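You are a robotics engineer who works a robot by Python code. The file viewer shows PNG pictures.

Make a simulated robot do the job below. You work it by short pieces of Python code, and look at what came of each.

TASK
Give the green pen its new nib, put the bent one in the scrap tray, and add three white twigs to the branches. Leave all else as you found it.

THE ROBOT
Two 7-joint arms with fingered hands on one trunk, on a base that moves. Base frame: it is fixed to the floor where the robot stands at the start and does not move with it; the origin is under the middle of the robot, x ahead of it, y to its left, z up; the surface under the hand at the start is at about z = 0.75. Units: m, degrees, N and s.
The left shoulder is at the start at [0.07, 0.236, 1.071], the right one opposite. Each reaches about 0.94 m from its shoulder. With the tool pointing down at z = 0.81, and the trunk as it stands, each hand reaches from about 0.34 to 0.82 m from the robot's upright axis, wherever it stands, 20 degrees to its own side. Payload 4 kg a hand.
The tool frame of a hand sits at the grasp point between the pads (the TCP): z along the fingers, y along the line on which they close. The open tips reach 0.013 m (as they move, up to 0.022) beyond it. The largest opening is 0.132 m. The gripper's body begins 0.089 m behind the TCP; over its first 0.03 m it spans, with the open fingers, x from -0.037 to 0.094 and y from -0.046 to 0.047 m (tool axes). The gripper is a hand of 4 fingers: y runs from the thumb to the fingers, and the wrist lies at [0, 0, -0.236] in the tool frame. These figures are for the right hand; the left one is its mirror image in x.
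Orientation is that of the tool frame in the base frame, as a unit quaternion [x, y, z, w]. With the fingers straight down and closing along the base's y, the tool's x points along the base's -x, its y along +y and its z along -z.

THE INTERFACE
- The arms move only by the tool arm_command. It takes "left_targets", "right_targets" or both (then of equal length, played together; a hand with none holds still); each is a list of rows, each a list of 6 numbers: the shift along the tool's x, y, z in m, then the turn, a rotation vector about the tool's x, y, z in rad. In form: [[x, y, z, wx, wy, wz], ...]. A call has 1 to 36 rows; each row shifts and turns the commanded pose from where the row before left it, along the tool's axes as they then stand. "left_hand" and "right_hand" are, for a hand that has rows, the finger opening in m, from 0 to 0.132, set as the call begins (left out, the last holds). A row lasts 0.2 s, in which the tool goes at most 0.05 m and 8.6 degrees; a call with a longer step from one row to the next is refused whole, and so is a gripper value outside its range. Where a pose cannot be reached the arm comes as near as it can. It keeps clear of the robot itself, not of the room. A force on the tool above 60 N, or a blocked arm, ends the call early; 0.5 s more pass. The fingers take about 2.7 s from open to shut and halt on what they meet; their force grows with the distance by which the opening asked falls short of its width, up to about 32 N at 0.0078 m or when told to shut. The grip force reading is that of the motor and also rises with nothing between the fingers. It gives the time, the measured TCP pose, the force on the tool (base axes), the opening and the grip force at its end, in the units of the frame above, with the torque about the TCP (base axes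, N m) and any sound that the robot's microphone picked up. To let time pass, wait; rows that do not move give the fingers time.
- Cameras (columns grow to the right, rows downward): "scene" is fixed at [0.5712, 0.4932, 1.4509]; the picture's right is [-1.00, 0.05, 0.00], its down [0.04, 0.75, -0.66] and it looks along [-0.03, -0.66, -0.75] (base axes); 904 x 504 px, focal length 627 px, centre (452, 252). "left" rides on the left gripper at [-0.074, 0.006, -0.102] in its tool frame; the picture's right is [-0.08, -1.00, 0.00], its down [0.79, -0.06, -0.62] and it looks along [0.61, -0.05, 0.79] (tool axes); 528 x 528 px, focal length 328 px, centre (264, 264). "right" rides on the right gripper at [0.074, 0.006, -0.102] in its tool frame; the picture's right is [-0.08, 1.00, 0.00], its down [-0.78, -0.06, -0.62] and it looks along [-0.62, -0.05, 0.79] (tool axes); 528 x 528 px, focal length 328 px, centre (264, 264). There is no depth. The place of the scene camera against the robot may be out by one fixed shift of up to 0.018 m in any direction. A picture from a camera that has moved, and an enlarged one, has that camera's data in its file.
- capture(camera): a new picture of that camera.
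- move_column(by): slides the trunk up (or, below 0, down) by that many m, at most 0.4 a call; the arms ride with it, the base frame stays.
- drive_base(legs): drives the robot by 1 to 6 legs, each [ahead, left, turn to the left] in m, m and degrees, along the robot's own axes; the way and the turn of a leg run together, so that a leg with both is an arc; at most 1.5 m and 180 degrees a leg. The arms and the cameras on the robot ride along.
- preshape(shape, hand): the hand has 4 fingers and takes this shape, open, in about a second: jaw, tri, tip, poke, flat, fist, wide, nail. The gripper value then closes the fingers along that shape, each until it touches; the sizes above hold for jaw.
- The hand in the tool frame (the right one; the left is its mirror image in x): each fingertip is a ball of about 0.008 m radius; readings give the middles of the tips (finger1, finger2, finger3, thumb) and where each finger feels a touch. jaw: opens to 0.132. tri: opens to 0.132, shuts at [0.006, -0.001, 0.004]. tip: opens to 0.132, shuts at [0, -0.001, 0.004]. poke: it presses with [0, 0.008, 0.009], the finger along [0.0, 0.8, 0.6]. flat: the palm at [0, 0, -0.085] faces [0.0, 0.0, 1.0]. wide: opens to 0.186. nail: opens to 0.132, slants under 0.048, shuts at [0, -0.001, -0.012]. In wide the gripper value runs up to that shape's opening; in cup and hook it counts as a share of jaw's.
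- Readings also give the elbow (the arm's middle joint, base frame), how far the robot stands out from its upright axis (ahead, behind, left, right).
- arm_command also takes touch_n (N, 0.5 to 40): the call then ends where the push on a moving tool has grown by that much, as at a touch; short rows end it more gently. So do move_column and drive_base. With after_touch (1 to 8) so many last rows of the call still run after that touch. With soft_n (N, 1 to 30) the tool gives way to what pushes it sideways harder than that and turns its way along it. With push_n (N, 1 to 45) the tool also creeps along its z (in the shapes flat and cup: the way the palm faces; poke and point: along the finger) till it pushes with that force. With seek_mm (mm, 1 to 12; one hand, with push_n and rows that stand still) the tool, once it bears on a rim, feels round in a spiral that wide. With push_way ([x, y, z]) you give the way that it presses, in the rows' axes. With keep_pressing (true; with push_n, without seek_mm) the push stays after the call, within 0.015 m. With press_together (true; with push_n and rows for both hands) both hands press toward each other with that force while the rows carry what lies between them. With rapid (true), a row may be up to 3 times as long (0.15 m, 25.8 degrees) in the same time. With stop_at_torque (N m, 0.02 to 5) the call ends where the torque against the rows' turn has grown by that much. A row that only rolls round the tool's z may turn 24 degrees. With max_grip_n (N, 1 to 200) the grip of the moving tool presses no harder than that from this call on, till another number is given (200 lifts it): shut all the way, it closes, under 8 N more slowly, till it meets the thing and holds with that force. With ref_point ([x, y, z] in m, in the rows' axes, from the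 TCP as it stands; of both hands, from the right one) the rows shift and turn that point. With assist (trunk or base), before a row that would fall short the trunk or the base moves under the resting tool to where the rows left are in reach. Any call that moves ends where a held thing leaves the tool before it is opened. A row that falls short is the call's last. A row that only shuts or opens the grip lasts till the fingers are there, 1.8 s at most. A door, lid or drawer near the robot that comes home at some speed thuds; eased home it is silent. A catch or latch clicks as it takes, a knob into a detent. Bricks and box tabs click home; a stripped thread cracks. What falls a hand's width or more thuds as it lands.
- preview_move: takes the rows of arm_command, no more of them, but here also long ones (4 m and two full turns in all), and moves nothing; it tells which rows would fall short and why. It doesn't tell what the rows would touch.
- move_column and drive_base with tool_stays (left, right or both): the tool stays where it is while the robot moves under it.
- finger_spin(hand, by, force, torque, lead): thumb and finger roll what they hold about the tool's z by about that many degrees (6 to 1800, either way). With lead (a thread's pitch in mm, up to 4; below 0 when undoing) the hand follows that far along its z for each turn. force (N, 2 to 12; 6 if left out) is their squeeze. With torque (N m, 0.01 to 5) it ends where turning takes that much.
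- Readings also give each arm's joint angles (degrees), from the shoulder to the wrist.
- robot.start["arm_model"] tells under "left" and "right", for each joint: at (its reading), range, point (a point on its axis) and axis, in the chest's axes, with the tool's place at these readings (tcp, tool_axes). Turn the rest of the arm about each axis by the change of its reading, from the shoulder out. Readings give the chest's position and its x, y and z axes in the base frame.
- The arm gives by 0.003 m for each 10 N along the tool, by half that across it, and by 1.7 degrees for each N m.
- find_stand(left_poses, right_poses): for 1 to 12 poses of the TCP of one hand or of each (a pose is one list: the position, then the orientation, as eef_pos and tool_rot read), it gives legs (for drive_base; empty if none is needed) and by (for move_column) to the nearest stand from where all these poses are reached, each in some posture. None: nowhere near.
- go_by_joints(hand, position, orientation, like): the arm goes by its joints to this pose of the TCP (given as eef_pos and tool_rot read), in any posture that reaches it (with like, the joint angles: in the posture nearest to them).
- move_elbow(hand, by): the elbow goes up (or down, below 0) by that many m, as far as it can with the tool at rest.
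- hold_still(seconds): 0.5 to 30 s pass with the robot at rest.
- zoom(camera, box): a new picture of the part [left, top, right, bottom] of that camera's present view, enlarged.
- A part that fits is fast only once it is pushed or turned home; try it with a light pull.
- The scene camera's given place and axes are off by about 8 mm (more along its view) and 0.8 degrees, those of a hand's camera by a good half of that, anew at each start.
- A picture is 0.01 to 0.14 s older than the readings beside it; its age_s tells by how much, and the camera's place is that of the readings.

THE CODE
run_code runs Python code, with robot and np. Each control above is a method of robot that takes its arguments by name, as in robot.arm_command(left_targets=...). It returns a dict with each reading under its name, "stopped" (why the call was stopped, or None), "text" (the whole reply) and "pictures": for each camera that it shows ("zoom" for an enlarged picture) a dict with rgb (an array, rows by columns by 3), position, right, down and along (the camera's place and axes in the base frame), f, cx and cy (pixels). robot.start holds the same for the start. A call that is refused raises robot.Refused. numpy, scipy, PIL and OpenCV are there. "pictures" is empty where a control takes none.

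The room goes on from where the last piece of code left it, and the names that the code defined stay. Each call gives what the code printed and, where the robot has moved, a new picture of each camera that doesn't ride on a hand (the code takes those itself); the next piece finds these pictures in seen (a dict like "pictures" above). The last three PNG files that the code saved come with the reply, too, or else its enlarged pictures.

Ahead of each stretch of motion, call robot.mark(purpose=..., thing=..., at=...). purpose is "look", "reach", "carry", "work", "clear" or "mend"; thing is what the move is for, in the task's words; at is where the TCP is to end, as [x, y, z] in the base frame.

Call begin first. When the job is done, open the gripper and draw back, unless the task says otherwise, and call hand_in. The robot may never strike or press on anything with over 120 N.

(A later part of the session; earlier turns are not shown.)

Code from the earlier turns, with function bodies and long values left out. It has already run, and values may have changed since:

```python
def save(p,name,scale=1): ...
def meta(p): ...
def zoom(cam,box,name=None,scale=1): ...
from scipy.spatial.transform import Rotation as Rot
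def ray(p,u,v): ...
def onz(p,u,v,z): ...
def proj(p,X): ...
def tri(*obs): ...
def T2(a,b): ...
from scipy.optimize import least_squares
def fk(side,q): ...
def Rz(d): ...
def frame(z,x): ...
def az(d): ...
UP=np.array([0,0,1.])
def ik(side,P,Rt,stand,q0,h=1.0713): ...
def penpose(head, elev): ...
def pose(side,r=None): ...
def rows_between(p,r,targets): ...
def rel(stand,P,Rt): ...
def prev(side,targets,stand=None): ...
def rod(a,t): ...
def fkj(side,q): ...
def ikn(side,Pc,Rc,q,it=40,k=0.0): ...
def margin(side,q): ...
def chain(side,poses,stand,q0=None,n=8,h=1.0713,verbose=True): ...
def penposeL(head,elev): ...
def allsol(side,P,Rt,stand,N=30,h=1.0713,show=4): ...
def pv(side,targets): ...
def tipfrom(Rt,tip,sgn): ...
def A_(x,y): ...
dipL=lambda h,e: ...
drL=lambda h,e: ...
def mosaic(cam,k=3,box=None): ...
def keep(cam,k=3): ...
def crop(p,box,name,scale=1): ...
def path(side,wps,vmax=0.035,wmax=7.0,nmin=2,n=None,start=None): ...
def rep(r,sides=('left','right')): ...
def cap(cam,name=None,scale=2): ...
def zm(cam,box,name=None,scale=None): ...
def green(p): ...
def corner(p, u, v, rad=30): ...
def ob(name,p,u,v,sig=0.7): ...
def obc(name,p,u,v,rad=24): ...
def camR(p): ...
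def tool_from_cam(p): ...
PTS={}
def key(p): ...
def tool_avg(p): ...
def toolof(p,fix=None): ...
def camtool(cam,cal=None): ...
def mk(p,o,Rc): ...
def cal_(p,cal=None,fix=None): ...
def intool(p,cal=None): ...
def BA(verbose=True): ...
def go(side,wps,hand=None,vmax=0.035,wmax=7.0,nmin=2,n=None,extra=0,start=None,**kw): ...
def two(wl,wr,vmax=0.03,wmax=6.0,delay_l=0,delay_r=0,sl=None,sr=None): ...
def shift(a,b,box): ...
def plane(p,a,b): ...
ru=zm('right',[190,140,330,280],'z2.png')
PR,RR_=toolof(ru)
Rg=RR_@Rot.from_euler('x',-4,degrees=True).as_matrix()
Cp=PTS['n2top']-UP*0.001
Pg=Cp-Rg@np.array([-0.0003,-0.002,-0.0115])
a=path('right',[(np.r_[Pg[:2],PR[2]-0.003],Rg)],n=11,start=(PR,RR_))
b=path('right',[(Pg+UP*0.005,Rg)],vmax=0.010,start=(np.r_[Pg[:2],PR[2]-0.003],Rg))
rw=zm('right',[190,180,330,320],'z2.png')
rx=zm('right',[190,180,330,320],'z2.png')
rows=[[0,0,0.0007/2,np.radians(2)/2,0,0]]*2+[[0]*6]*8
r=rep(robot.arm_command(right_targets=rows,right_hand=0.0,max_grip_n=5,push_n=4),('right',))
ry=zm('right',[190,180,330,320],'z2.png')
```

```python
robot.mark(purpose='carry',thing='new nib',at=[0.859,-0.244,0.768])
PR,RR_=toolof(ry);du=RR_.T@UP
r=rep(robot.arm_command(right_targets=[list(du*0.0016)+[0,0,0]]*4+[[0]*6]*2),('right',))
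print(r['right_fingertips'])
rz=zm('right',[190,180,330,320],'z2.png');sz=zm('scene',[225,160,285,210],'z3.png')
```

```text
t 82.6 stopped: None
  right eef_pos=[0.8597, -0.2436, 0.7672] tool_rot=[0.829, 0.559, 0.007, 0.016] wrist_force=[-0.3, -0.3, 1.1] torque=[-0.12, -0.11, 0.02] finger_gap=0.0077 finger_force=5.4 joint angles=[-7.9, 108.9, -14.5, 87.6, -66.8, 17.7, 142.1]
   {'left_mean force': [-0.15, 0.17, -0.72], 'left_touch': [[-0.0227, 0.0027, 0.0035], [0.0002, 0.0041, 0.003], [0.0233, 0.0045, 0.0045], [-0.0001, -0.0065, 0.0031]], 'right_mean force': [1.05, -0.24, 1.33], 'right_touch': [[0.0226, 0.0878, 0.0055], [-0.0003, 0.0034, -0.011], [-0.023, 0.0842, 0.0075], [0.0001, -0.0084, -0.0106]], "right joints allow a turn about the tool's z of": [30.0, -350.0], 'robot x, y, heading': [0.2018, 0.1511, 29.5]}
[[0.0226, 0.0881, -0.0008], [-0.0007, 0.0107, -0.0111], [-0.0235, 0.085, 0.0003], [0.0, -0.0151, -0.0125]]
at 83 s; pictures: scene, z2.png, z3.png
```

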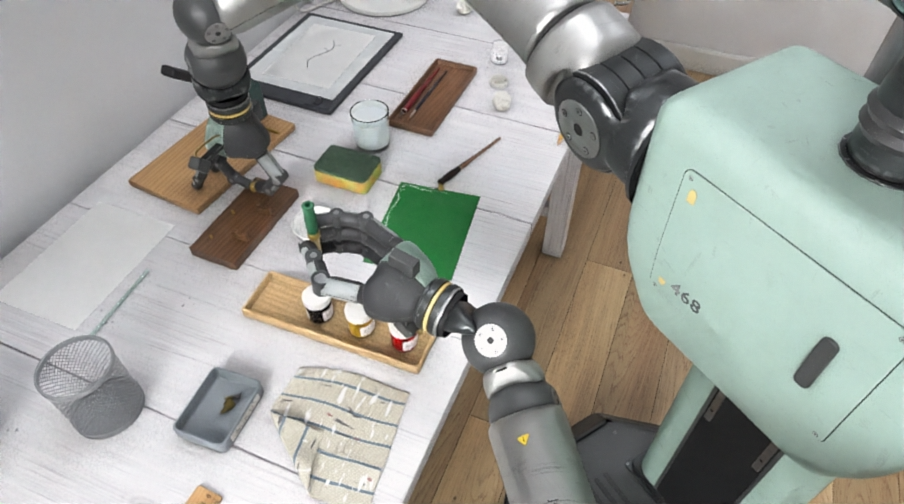

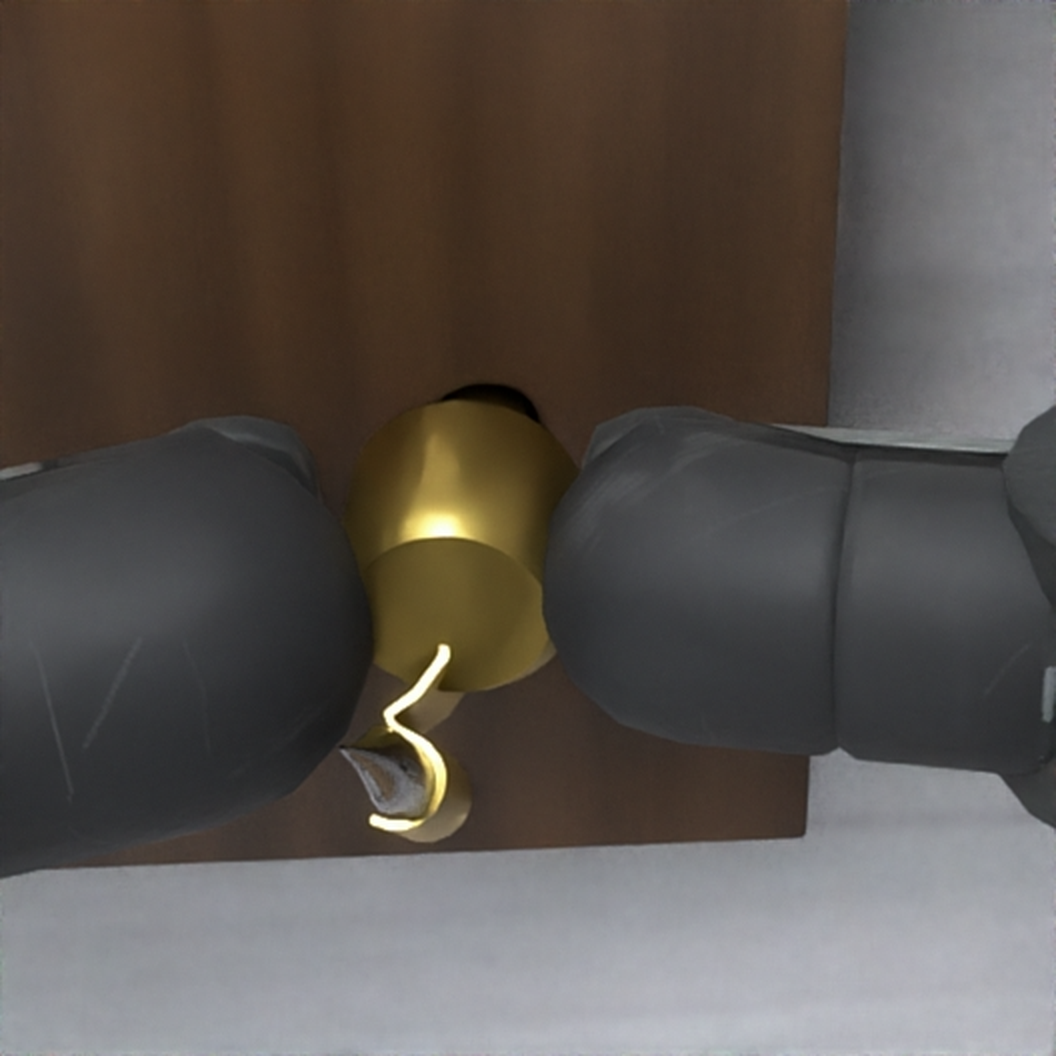

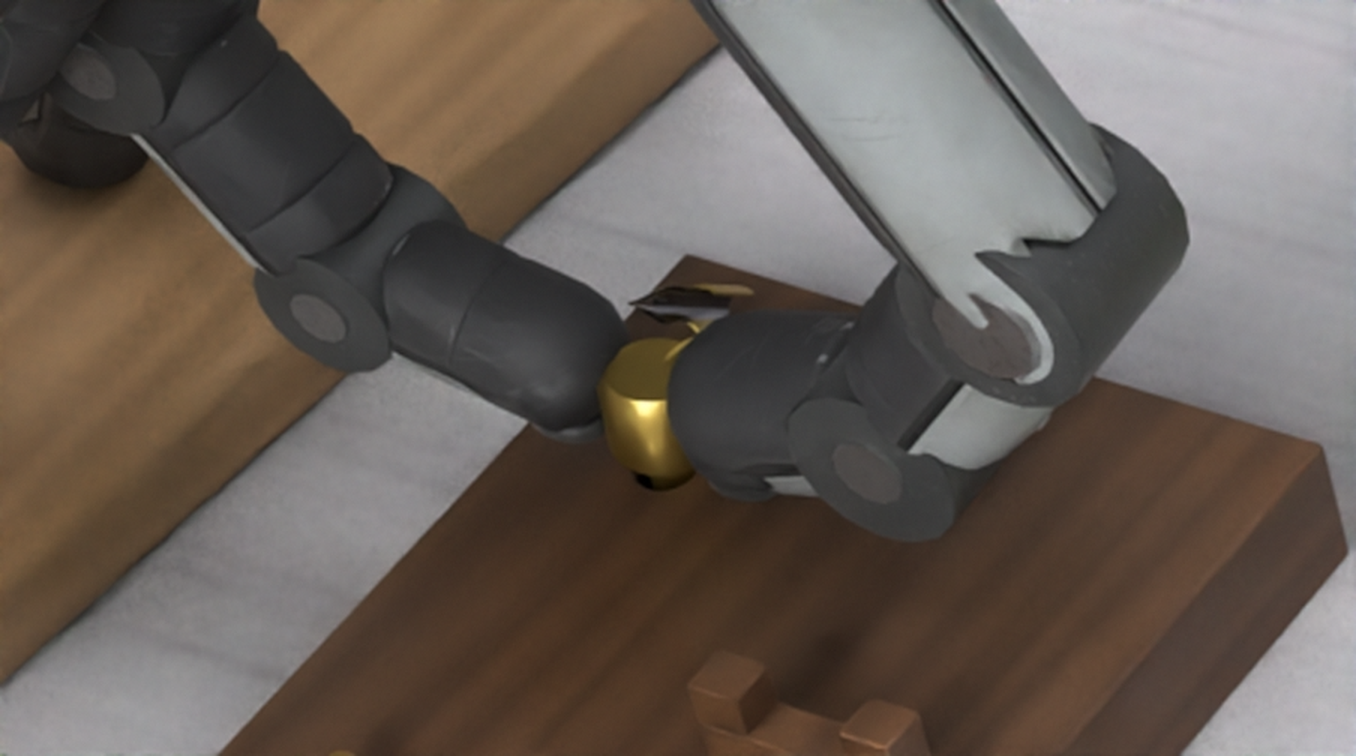

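```python
r=rep(robot.hold_still(seconds=2),('right',))
print(r['right_fingertips'])
r2a=zm('right',[190,180,330,320],'z2.png')
for A,B in((ry,rz),(rz,r2a)):print('cap',shift(A,B,(195,262,265,345)),'nib',shift(A,B,(182,365,235,425)),'thumb',shift(A,B,(60,200,170,260)),'finger',shift(A,B,(285,195,400,260)))
```

```text
t 84.6 stopped: None
  right eef_pos=[0.8597, -0.2436, 0.7673] tool_rot=[0.829, 0.559, 0.007, 0.016] wrist_force=[0.2, -0.8, 1.3] torque=[-0.08, -0.15, 0.01] finger_gap=0.0077 finger_force=4.7 joint angles=[-7.8, 108.9, -14.6, 87.7, -66.7, 17.6, 142.2]
   {'left_mean force': [-0.2, 0.07, -0.22], 'left_touch': [[-0.0231, 0.0033, 0.0034], [0.0004, 0.0039, 0.0032], [0.0225, 0.004, 0.0052], [0.0001, -0.0069, 0.0029]], 'right_mean force': [0.85, -0.2, 1.87], 'right_touch': [[0.0231, 0.0878, 0.0075], [0.0005, 0.004, -0.0107], [-0.0226, 0.0857, 0.0076], [0.0002, -0.0072, -0.0112]], 'robot x, y, heading': [0.2018, 0.151, 29.5]}
[[0.0226, 0.0881, -0.0008], [-0.0007, 0.0107, -0.0111], [-0.0235, 0.085, 0.0003], [0.0, -0.0151, -0.0125]]
cap (np.float32(-1.34), np.float32(-2.49), 0.961) nib (np.float32(-3.09), np.float32(-3.16), 0.905) thumb (np.float32(-1.03), np.float32(-1.75), 0.915) finger (np.float32(-0.16), np.float32(-0.12), 0.978)
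cap (np.float32(0.12), np.float32(0.18), 0.996) nib (np.float32(0.12), np.float32(0.07), 0.993) thumb (np.float32(-0.07), np.float32(0.04), 0.982) finger (np.float32(-0.01), np.float32(-0.01), 0.993)
at 85 s; pictures: scene, z2.png
```

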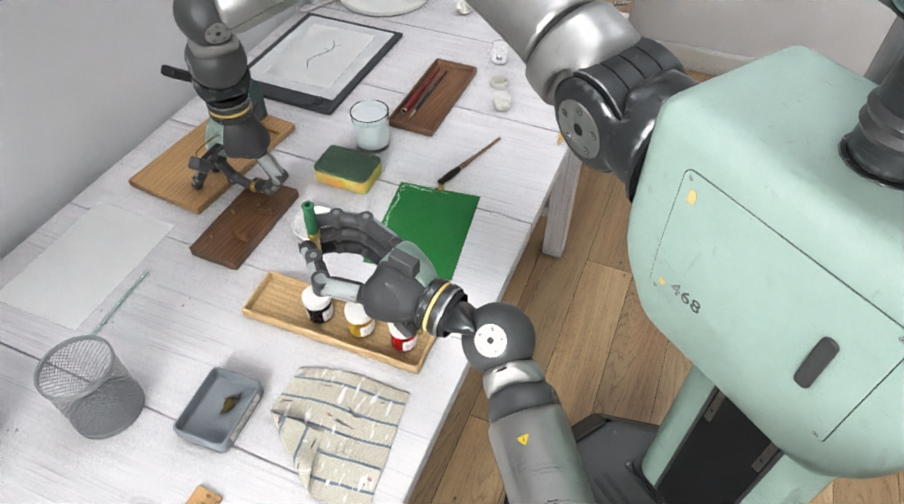

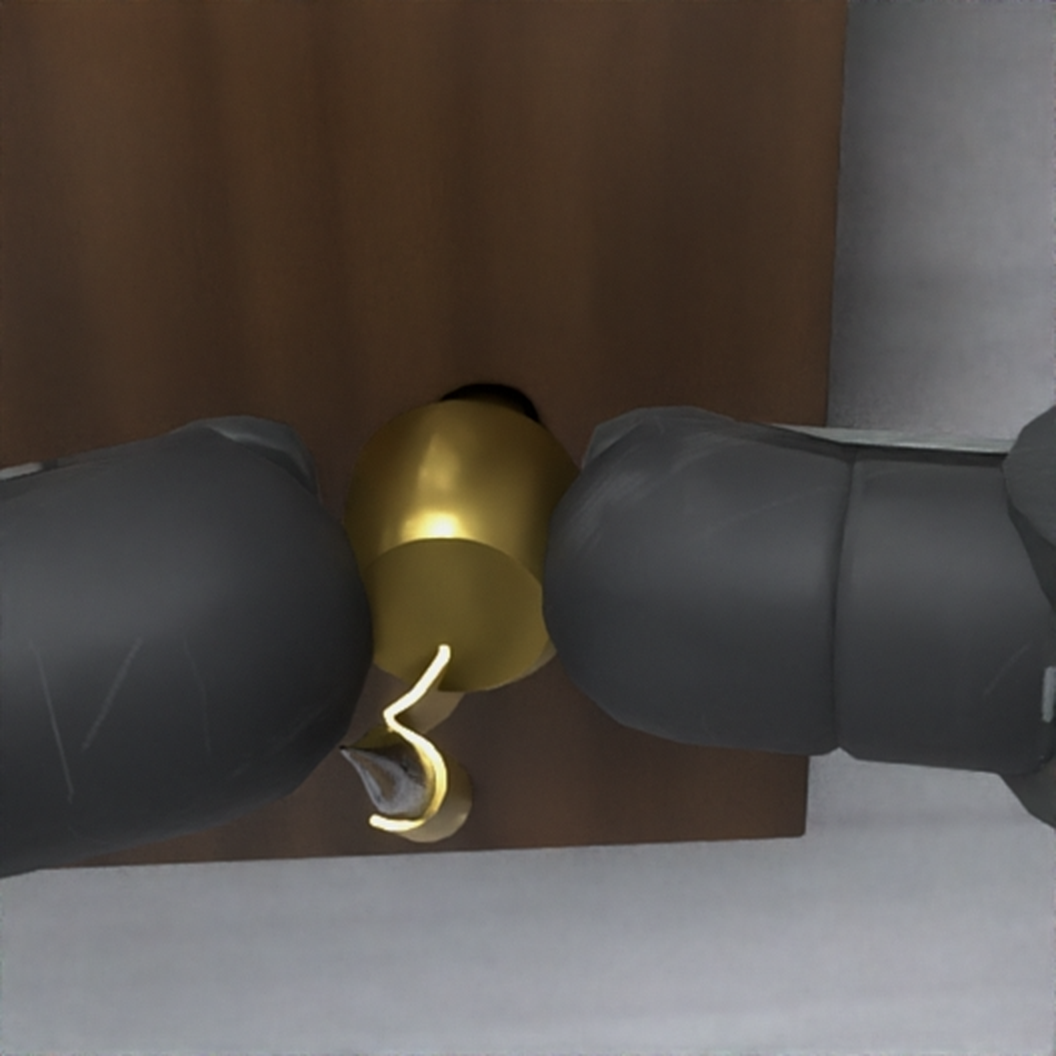

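```python
r=rep(robot.arm_command(right_targets=[list(du*s)+[0,0,0] for s in(0.0015,0.002,0.002,0.002,0.0025,0.003)]),('right',))
print(r['right_fingertips'])
r2b=zm('right',[190,180,330,320],'z2.png');s2b=zm('scene',[225,155,285,205],'z3.png')
```

```text
t 86.2 stopped: None
  right eef_pos=[0.8593, -0.2431, 0.7793] tool_rot=[0.829, 0.56, 0.006, 0.015] wrist_force=[0.3, 0.5, -0.4] torque=[0.0, -0.01, -0.03] finger_gap=0.007 finger_force=5.1 joint angles=[-6.8, 109.8, -14.7, 87.7, -67.9, 18.8, 141.9]
   {'left_touch': [[-0.0227, 0.0029, 0.0029], [-0.0002, 0.0043, 0.0025], [0.0234, 0.0045, 0.0054], [-0.0001, -0.0066, 0.0028]], 'right_touch': [None, [-0.0001, 0.005, -0.0111], None, [0.0003, -0.0072, -0.0105]], "right joints allow a turn about the tool's z of": [30.0, -350.0], 'robot x, y, heading': [0.2018, 0.1511, 29.5]}
[[0.0229, 0.0867, -0.0011], [-0.0001, 0.0106, -0.0102], [-0.0228, 0.082, 0.0021], [0.0, -0.0151, -0.0125]]
at 86 s; pictures: scene, z2.png, z3.png
```

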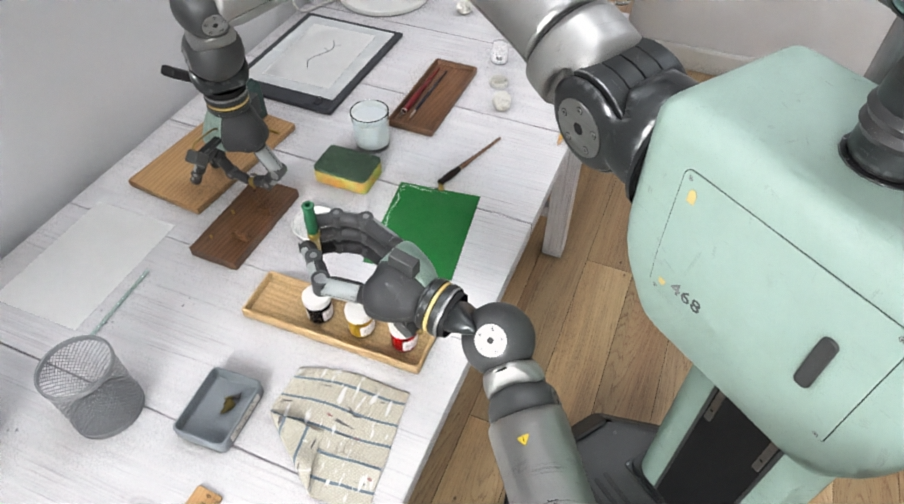

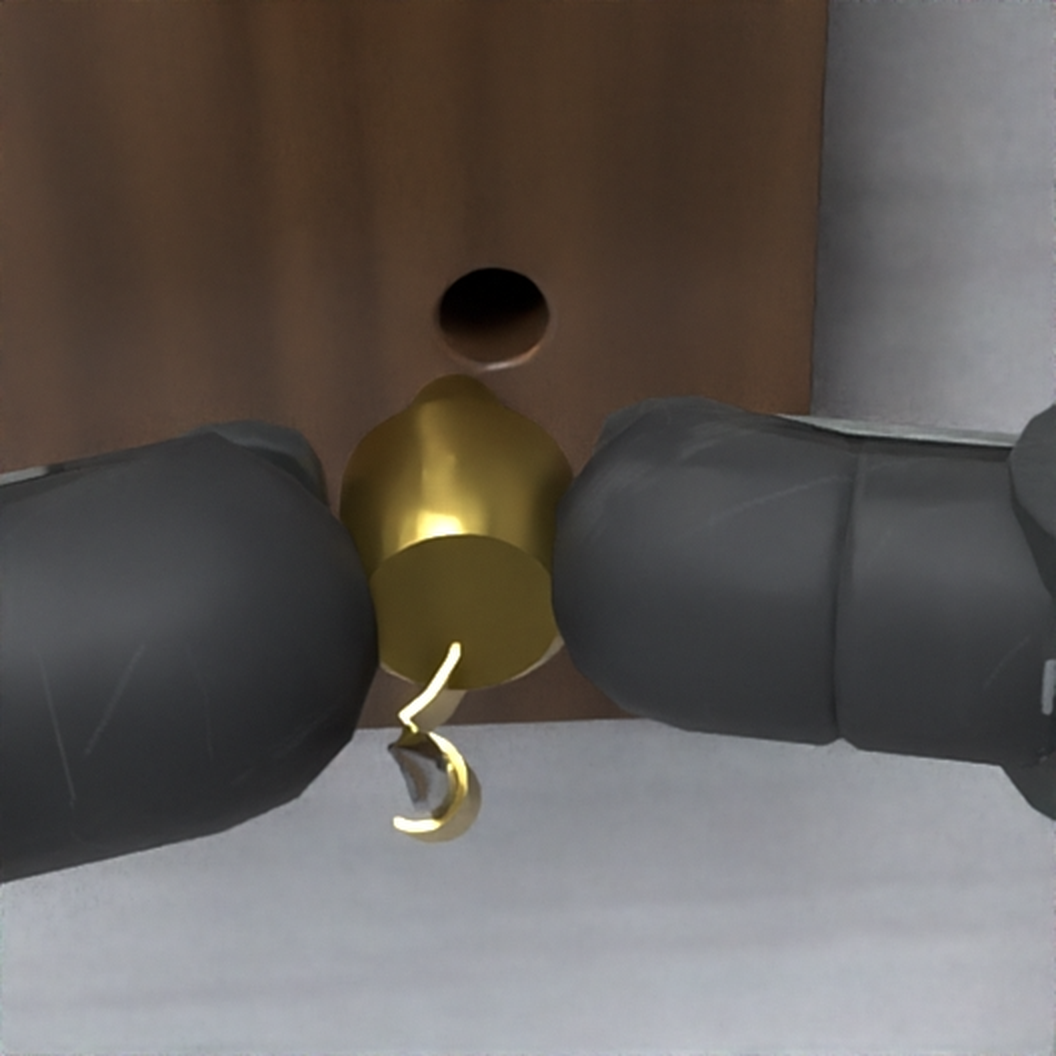

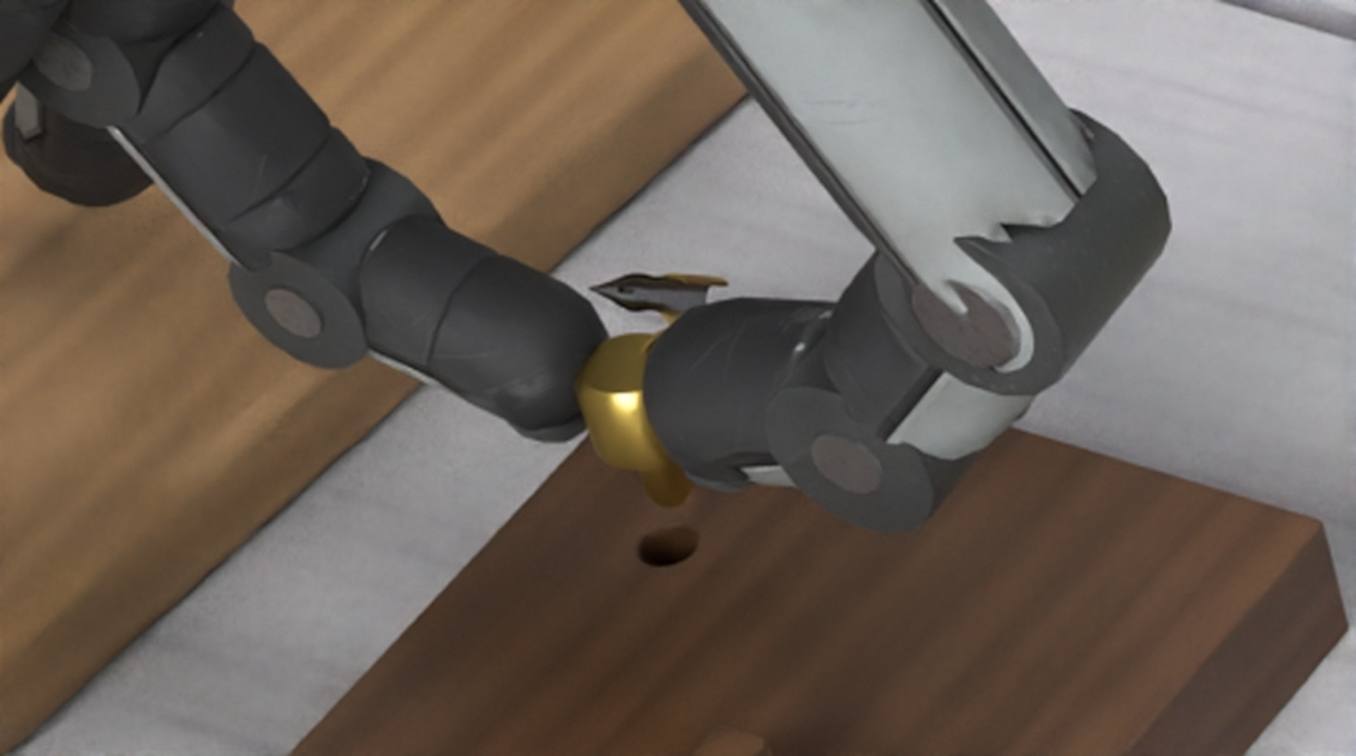

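```python
sp=zm('scene',[285,190,345,250],'z1.png');lp=zm('left',[190,130,380,400],'z2.png')
PR,RR_=toolof(r2b)
for n,a_,b_ in[('top',(463,611),(622,364)),('tip',(388,746),(589,290))]:
    X,e=tri((cal_(r2b),a_[0]/2,a_[1]/2),(cal_(s2b),b_[0]/1.5,b_[1]/1.5));print(n,e,RR_.T@(X-PR)*1000)
```

```text
top [0.0002, 0.0002] [  0.4376  -1.4772 -12.666 ]
tip [0.0001, 0.0001] [  4.7511  -3.745  -27.154 ]
at 86 s; pictures: z1.png, z2.png
```

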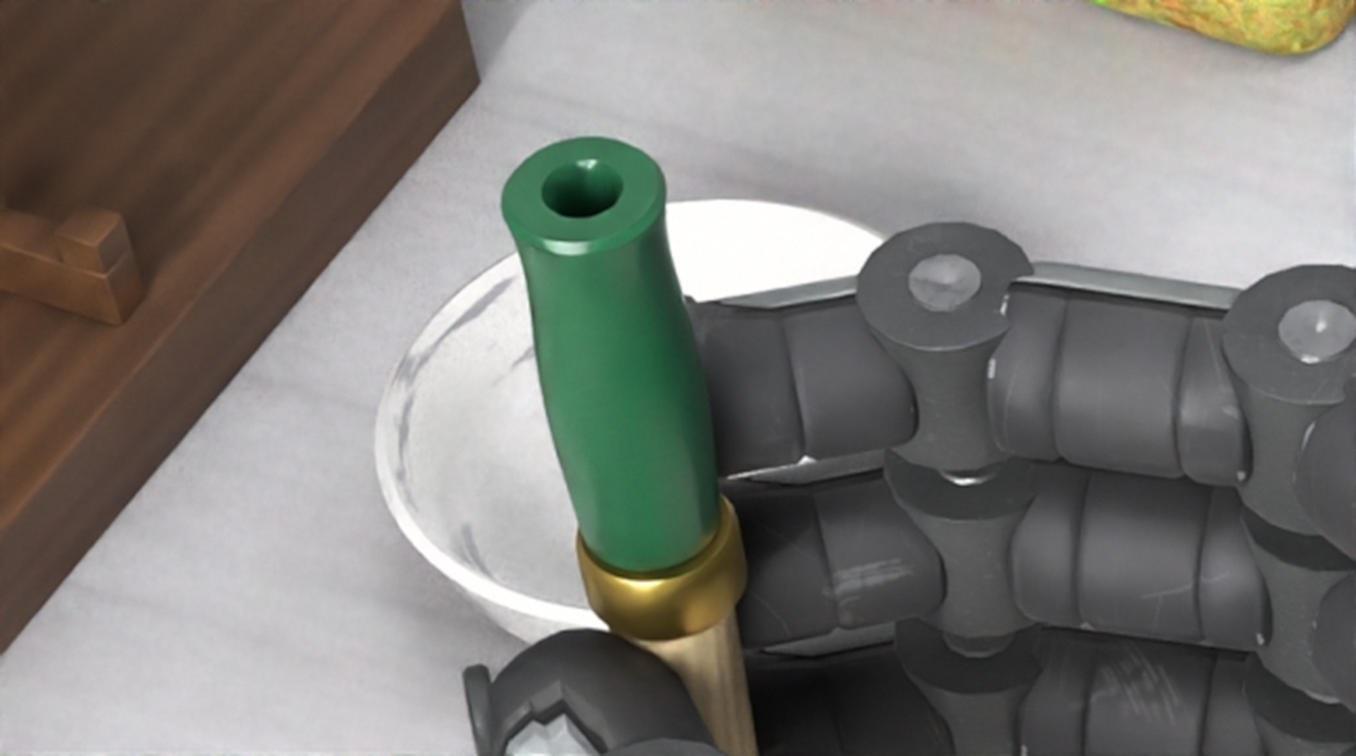

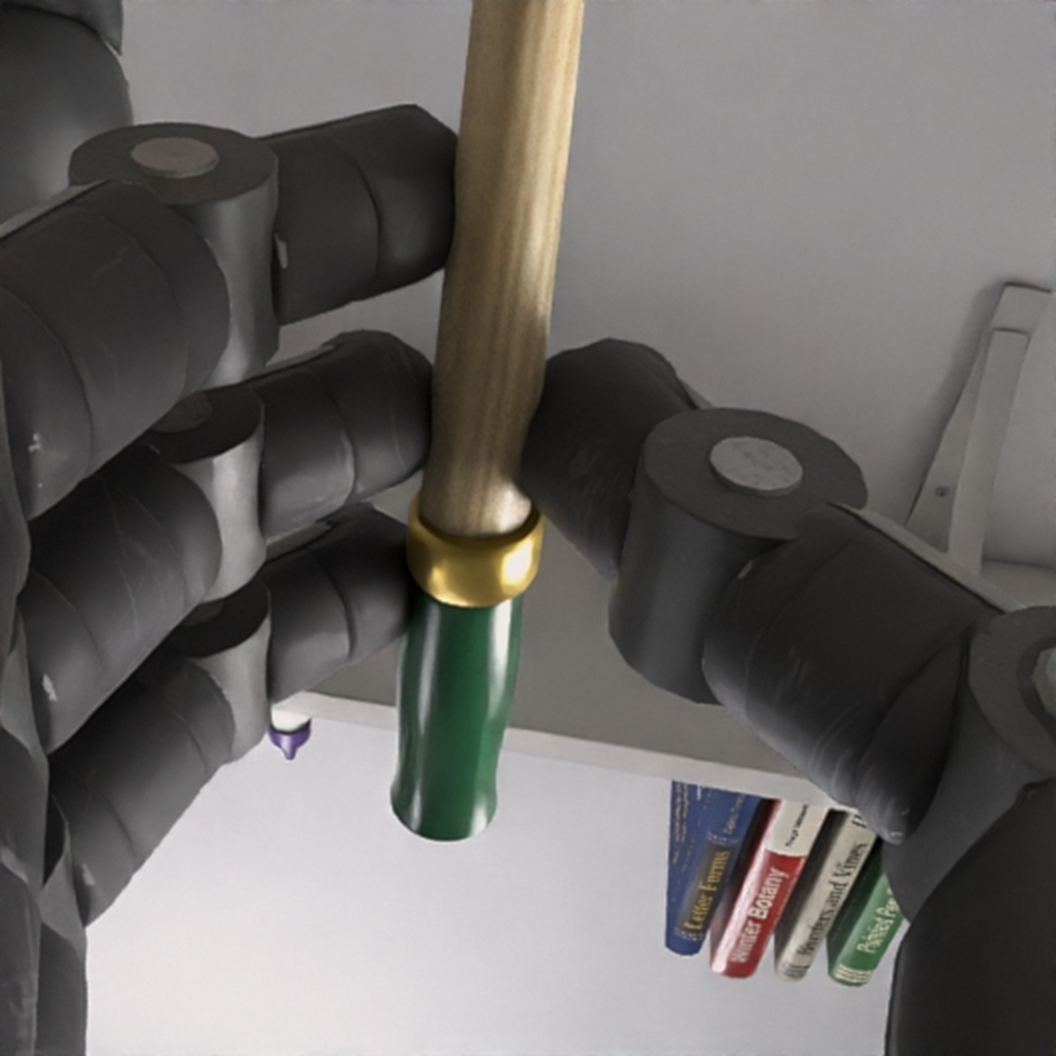

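```python
PL,RL_=toolof(lp)
H,e=tri((cal_(sp),583/1.5,187/1.5),(cal_(lp),444/2,804/2));G_,e2=tri((cal_(sp),662/1.5,563/1.5),(cal_(lp),476/2,541/2))
print(H,e,G_,e2,RL_.T@(H-PL)*1000,RL_.T@(G_-PL)*1000)
AX=(H-G_)/np.linalg.norm(H-G_);print(AX,RL_.T@AX)
def seat_pose(yaw,gap,H=None,AX=None):
    Rg=frame(-AX,az(yaw));return H+AX*gap-Rg@np.array([0.0004,-0.0015,-0.0024]),Rg
for yaw in(237,215,260):
    wp=[((0.85,-0.235,0.85),frame(-UP,az(80))),((0.80,-0.14,0.99),frame(-UP,az(150))),seat_pose(yaw,0.03,H,AX),seat_pose(yaw,0.0,H,AX)]
    print(yaw);pv('right',wp)
```

```text
[0.7086 0.0166 0.9792] [0.0, 0.0] [0.7093 0.0166 0.9331] [0.0, 0.0] [59.8864 -1.8157  4.0452] [13.8135 -2.0659  1.4897]
[-0.0144 -0.0011  0.9999] [0.9985 0.0054 0.0554]
237
   PV right every row is in reach
215
   PV right every row is in reach
260
   PV right every row is in reach
at 86 s; pictures: scene
```

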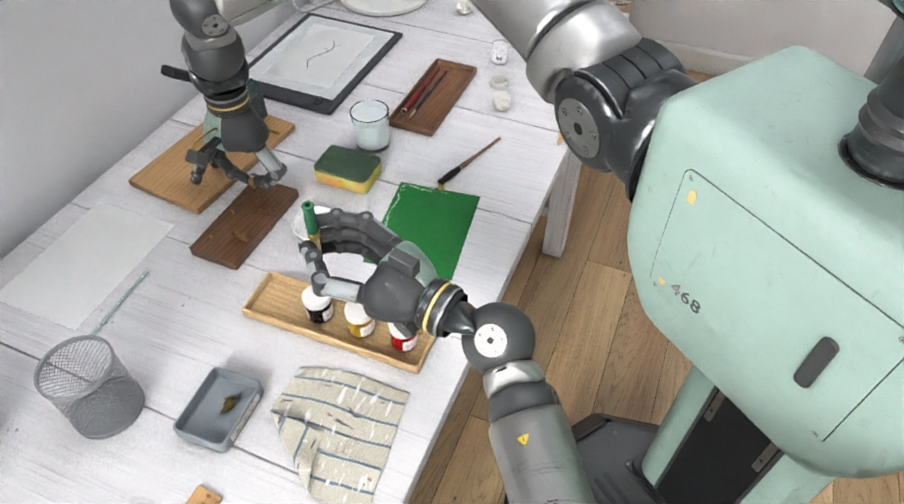

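```python
Ph,Rh=seat_pose(237,0.021,H,AX)
wp=[((0.852,-0.235,0.83),frame(-UP,az(72))),((0.805,-0.15,0.98),frame(-UP,az(140))),((0.735,-0.025,1.035),frame(-UP,az(212))),seat_pose(237,0.04,H,AX),(Ph,Rh)]
robot.mark(purpose='carry',thing='new nib',at=list(map(float,H)))
r=go('right',wp,vmax=0.025,wmax=6.5,start=toolof(r2b))
print(r['right_fingertips'])
s3=zm('scene',[280,165,340,225],'z1.png');l3_=zm('left',[215,335,315,435],'z2.png');r3=zm('right',[190,160,330,300],'z3.png')
```

```text
t 92.8 stopped: None
  right eef_pos=[0.7066, 0.0154, 0.9969] tool_rot=[-0.477, 0.879, -0.002, 0.007] wrist_force=[0.0, 0.2, -0.2] torque=[0.03, 0.0, 0.0] finger_gap=0.007 finger_force=4.9 joint angles=[2.9, 136.7, 16.0, 125.2, -70.3, 45.9, 22.1]
   {'left_touch': [[-0.0232, 0.0027, 0.0032], [0.0001, 0.0041, 0.0035], [0.023, 0.0043, 0.0044], [-0.0004, -0.0073, 0.0029]], 'right_touch': [None, [0.0005, 0.0053, -0.0102], None, [-0.0014, -0.0074, -0.0114]], "right joints allow a turn about the tool's z of": [150.0, -190.0], 'robot x, y, heading': [0.2019, 0.151, 29.5]}
[[0.0229, 0.0867, -0.0011], [-0.0001, 0.0105, -0.0116], [-0.0228, 0.082, 0.0021], [0.0, -0.0151, -0.0125]]
at 93 s; pictures: scene, z1.png, z2.png, z3.png
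```

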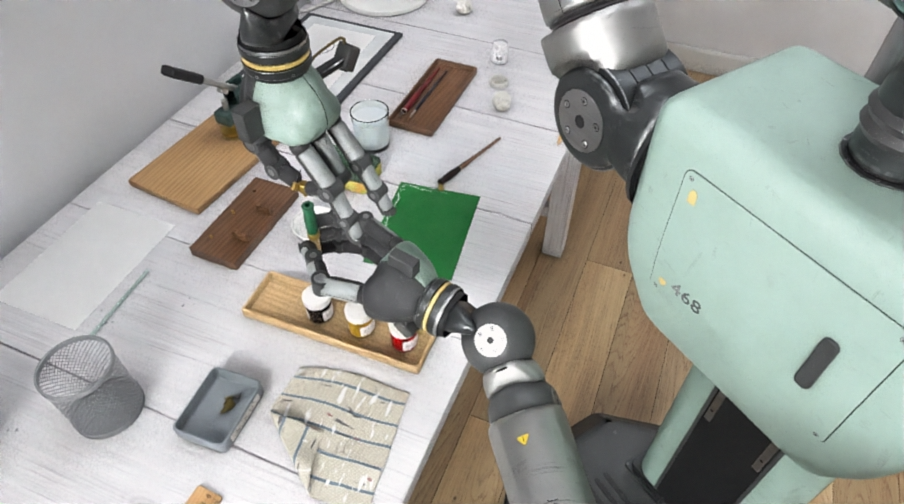

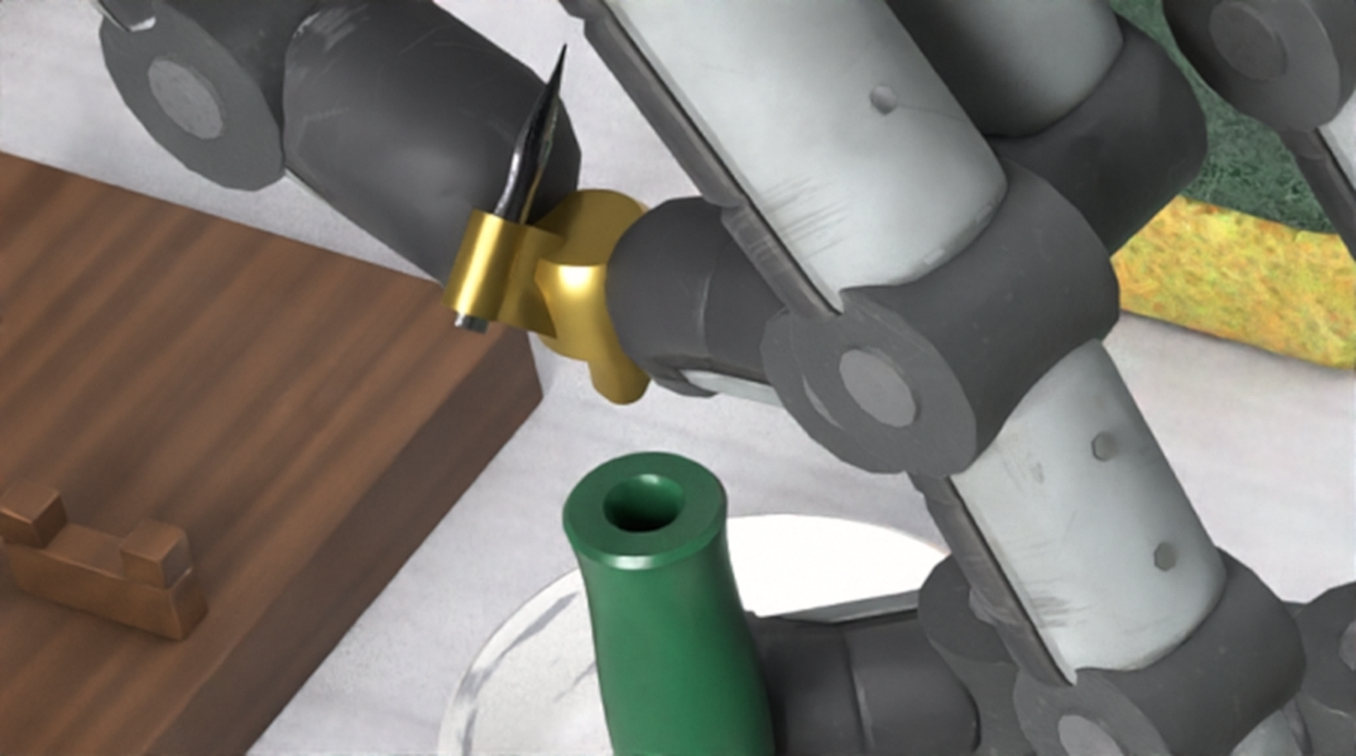

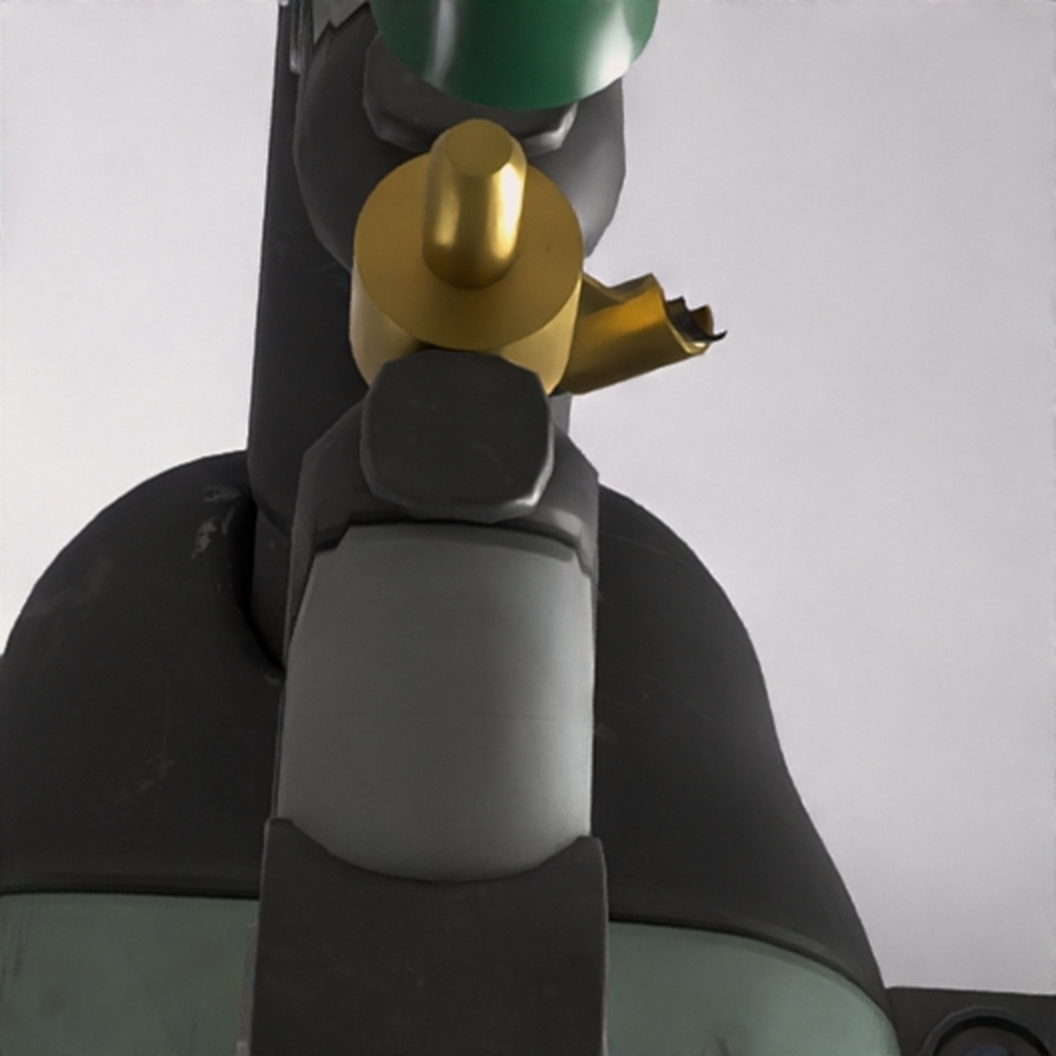

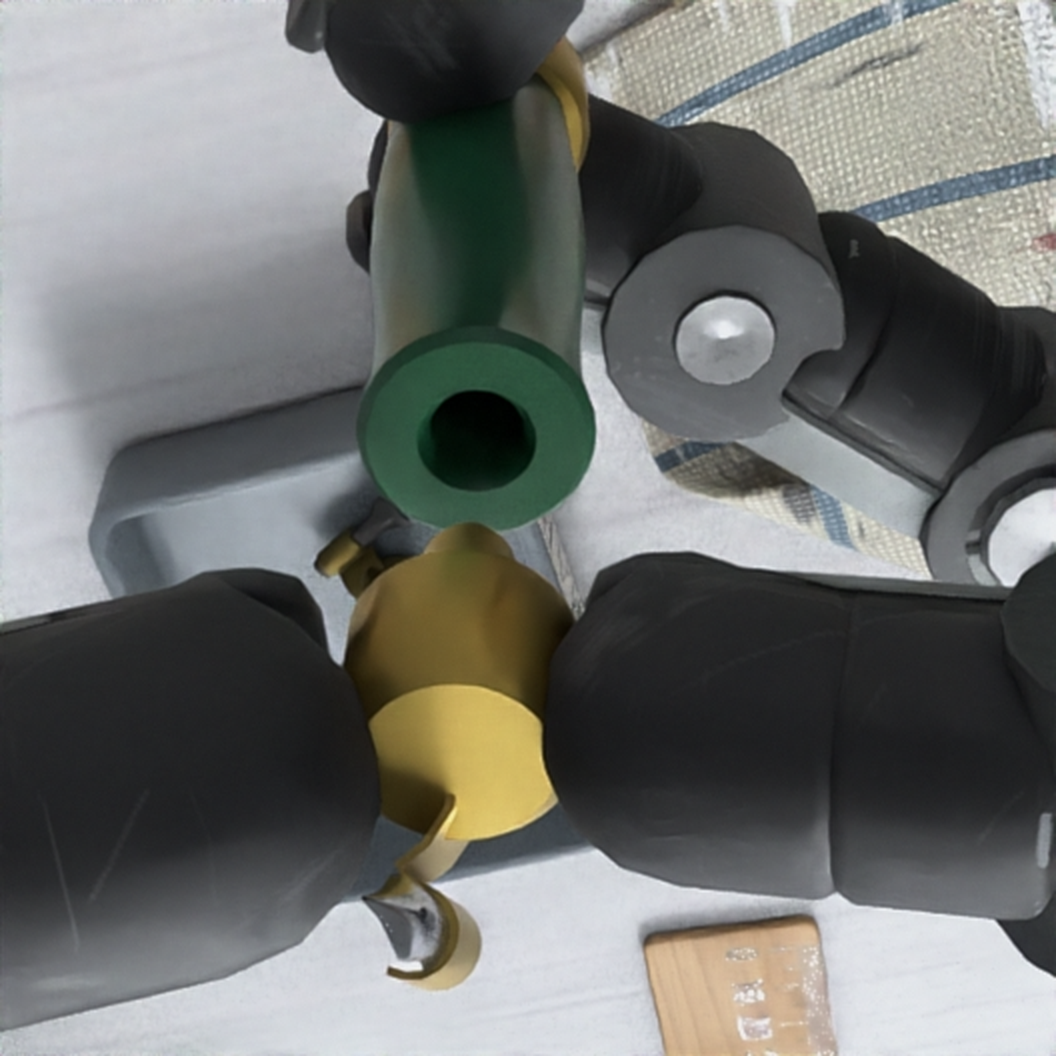

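```python
l3b=zm('left',[215,300,315,400],'z2.png')
```

```text
at 93 s; pictures: z2.png
```

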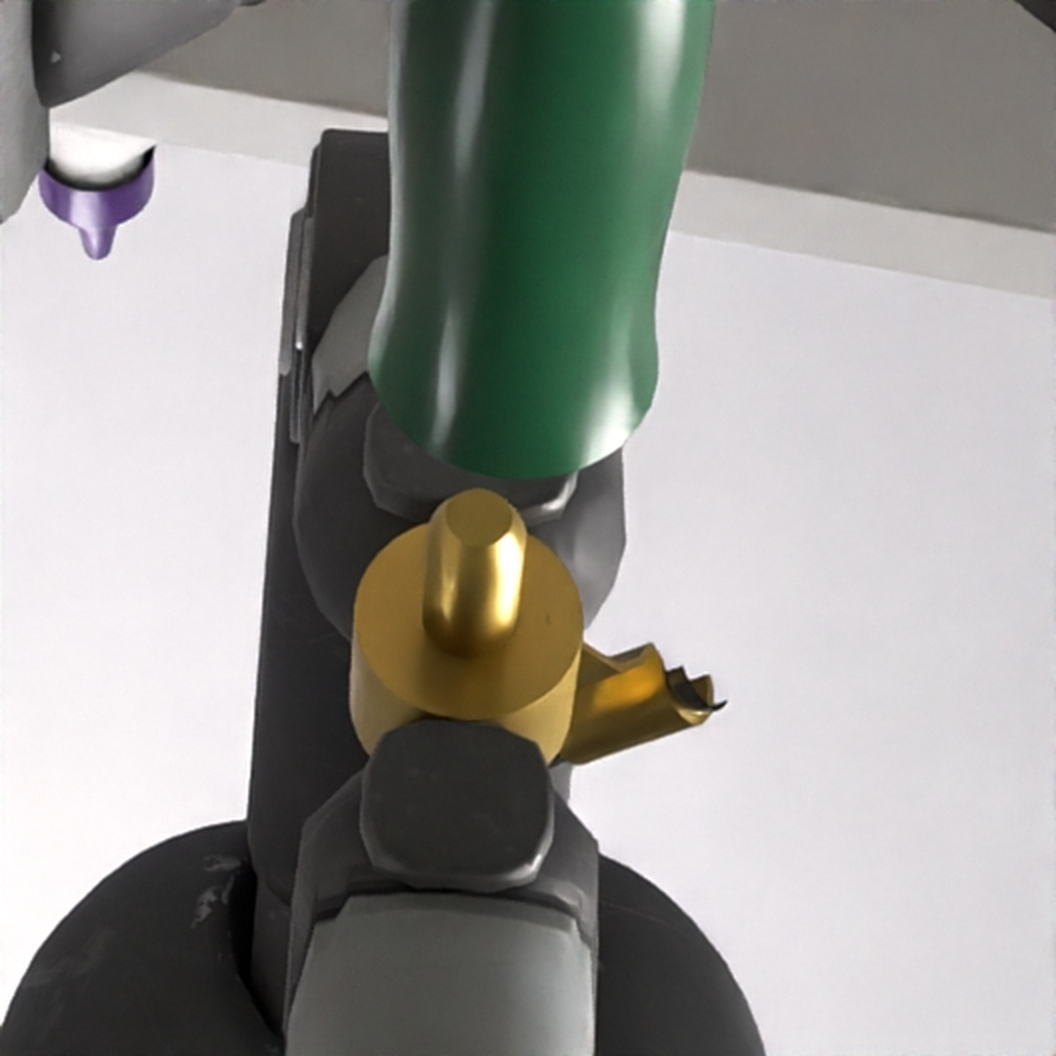

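```python
def shifted(p,X,u,v):
    # move the camera sideways so that X falls exactly on (u,v)
    o,d=ray(p,u,v);w=X-o;q=dict(p);q['position']=o+(w-d*(w@d));return q
cs,cl,cr=cal_(s3),cal_(l3b),cal_(r3)
H,e=tri((cs,644/1.5,502/1.5),(cl,514/2,370/2),(cr,477/2,441/2));print('H',H,e)
cs=shifted(cs,H,644/1.5,502/1.5);cl=shifted(cl,H,514/2,370/2);cr=shifted(cr,H,477/2,441/2)
PR,RR_=toolof(r3)
def fitcap(obs,x0):
    def f(x):
        top=x[:3];a=RR_@np.array([x[3],x[4],1.]);a/=np.linalg.norm(a);res=[(x[5]-0.0104)/0.0003,(x[6]-0.009)/0.001]
        for c,s,uv,k,sig in obs:
            X=top+a*{'top':0,'bot':x[5],'pin':x[5]+x[6],'pin1':x[5]+x[6]-0.001}[s];res+=list((proj(c,X)*k-uv)/sig)
        return res
    s=least_squares(f,x0,x_scale=1e-3);return s.x,s.fun
obs=[(cs,'top',(598,228),1.5,3),(cr,'top',(459,762),2,2),(cl,'bot',(470,620),2,2),(cl,'pin',(479,518),2,2),(cs,'pin1',(620,381),1.5,4),(cr,'pin1',(470,560),2,5),(cr,'bot',(461,655),2,5)]
x,fun=fitcap(obs,np.r_[H+AX*0.03,0,0,0.0104,0.009]);print(x,np.round(fun,1))
a=RR_@np.array([x[3],x[4],1.]);a/=np.linalg.norm(a);pin=x[:3]+a*(x[5]+x[6])
print('top in R',RR_.T@(x[:3]-PR)*1000,'pin-H in R',RR_.T@(pin-H)*1000,'pen axis in R',RR_.T@-AX,'cap axis',RR_.T@a)
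X,e=tri((cs,566/1.5,43/1.5),(cr,362/2,898/2));print('tip-top',RR_.T@(X-x[:3])*1000,e)
```

```text
H [0.7084 0.0157 0.9781] [0.0007, 0.001, 0.0012]
[ 0.7075  0.0151  1.0091  0.0018 -0.0104  0.0097  0.0089] [-2.4 -0.1 -2.  -1.6  0.9  0.3 -0.4 -0.6  0.9  0.1  1.  -0.3 -0.5 -0.2  0.7 -2. ]
top in R [ -1.5147  -1.7308 -12.3977] pin-H in R [  0.7325  -0.1013 -12.4516] pen axis in R [-0.     -0.0005  1.    ] cap axis [ 0.0018 -0.0104  0.9999]
tip-top [  4.3853  -3.3212 -14.5431] [0.0, 0.0]
at 93 s; pictures: none, as the robot has not moved
```

```python
robot.mark(purpose='work',thing='new nib',at=[0.7075,0.016,0.976])
rows=[[-0.0004,0,0.003,0,0,0],[-0.00035,0.0001,0.004,0,0,0],[0,0,0.003,0,0,0]]+[[0,0,0.0015,0,0,0]]*5
r=rep(robot.arm_command(right_targets=rows,touch_n=3))
s4=zm('scene',[280,165,340,225],'z1.png');l4_=zm('left',[215,300,315,400],'z2.png');r4=zm('right',[190,160,330,300],'z3.png')
```

```text
t 94.8 stopped: None
  left eef_pos=[0.7071, 0.0157, 0.9188] tool_rot=[0.654, -0.197, 0.7, 0.207] wrist_force=[-0.1, 0.4, -0.5] torque=[-0.04, 0.0, 0.01] finger_gap=0.0079 finger_force=14.2 joint angles=[69.4, -7.0, -111.9, 105.4, 44.4, -42.1, -39.4]
  right eef_pos=[0.7078, 0.0169, 0.982] tool_rot=[-0.477, 0.879, -0.002, 0.007] wrist_force=[1.2, -0.1, 0.4] torque=[0.01, 0.0, 0.01] finger_gap=0.007 finger_force=5.4 joint angles=[1.7, 135.4, 15.7, 126.6, -69.1, 43.6, 23.7]
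   {'left_touch': [[-0.0235, 0.0025, 0.0031], [-0.0007, 0.0046, 0.0032], [0.0238, 0.0045, 0.005], [0.0004, -0.0069, 0.0035]], 'right_touch': [None, [-0.0001, 0.004, -0.0109], None, [-0.0015, -0.0073, -0.0107]], "right joints allow a turn about the tool's z of": [150.0, -190.0], 'robot x, y, heading': [0.2018, 0.1511, 29.5]}
at 95 s; pictures: scene, z1.png, z2.png, z3.png
```

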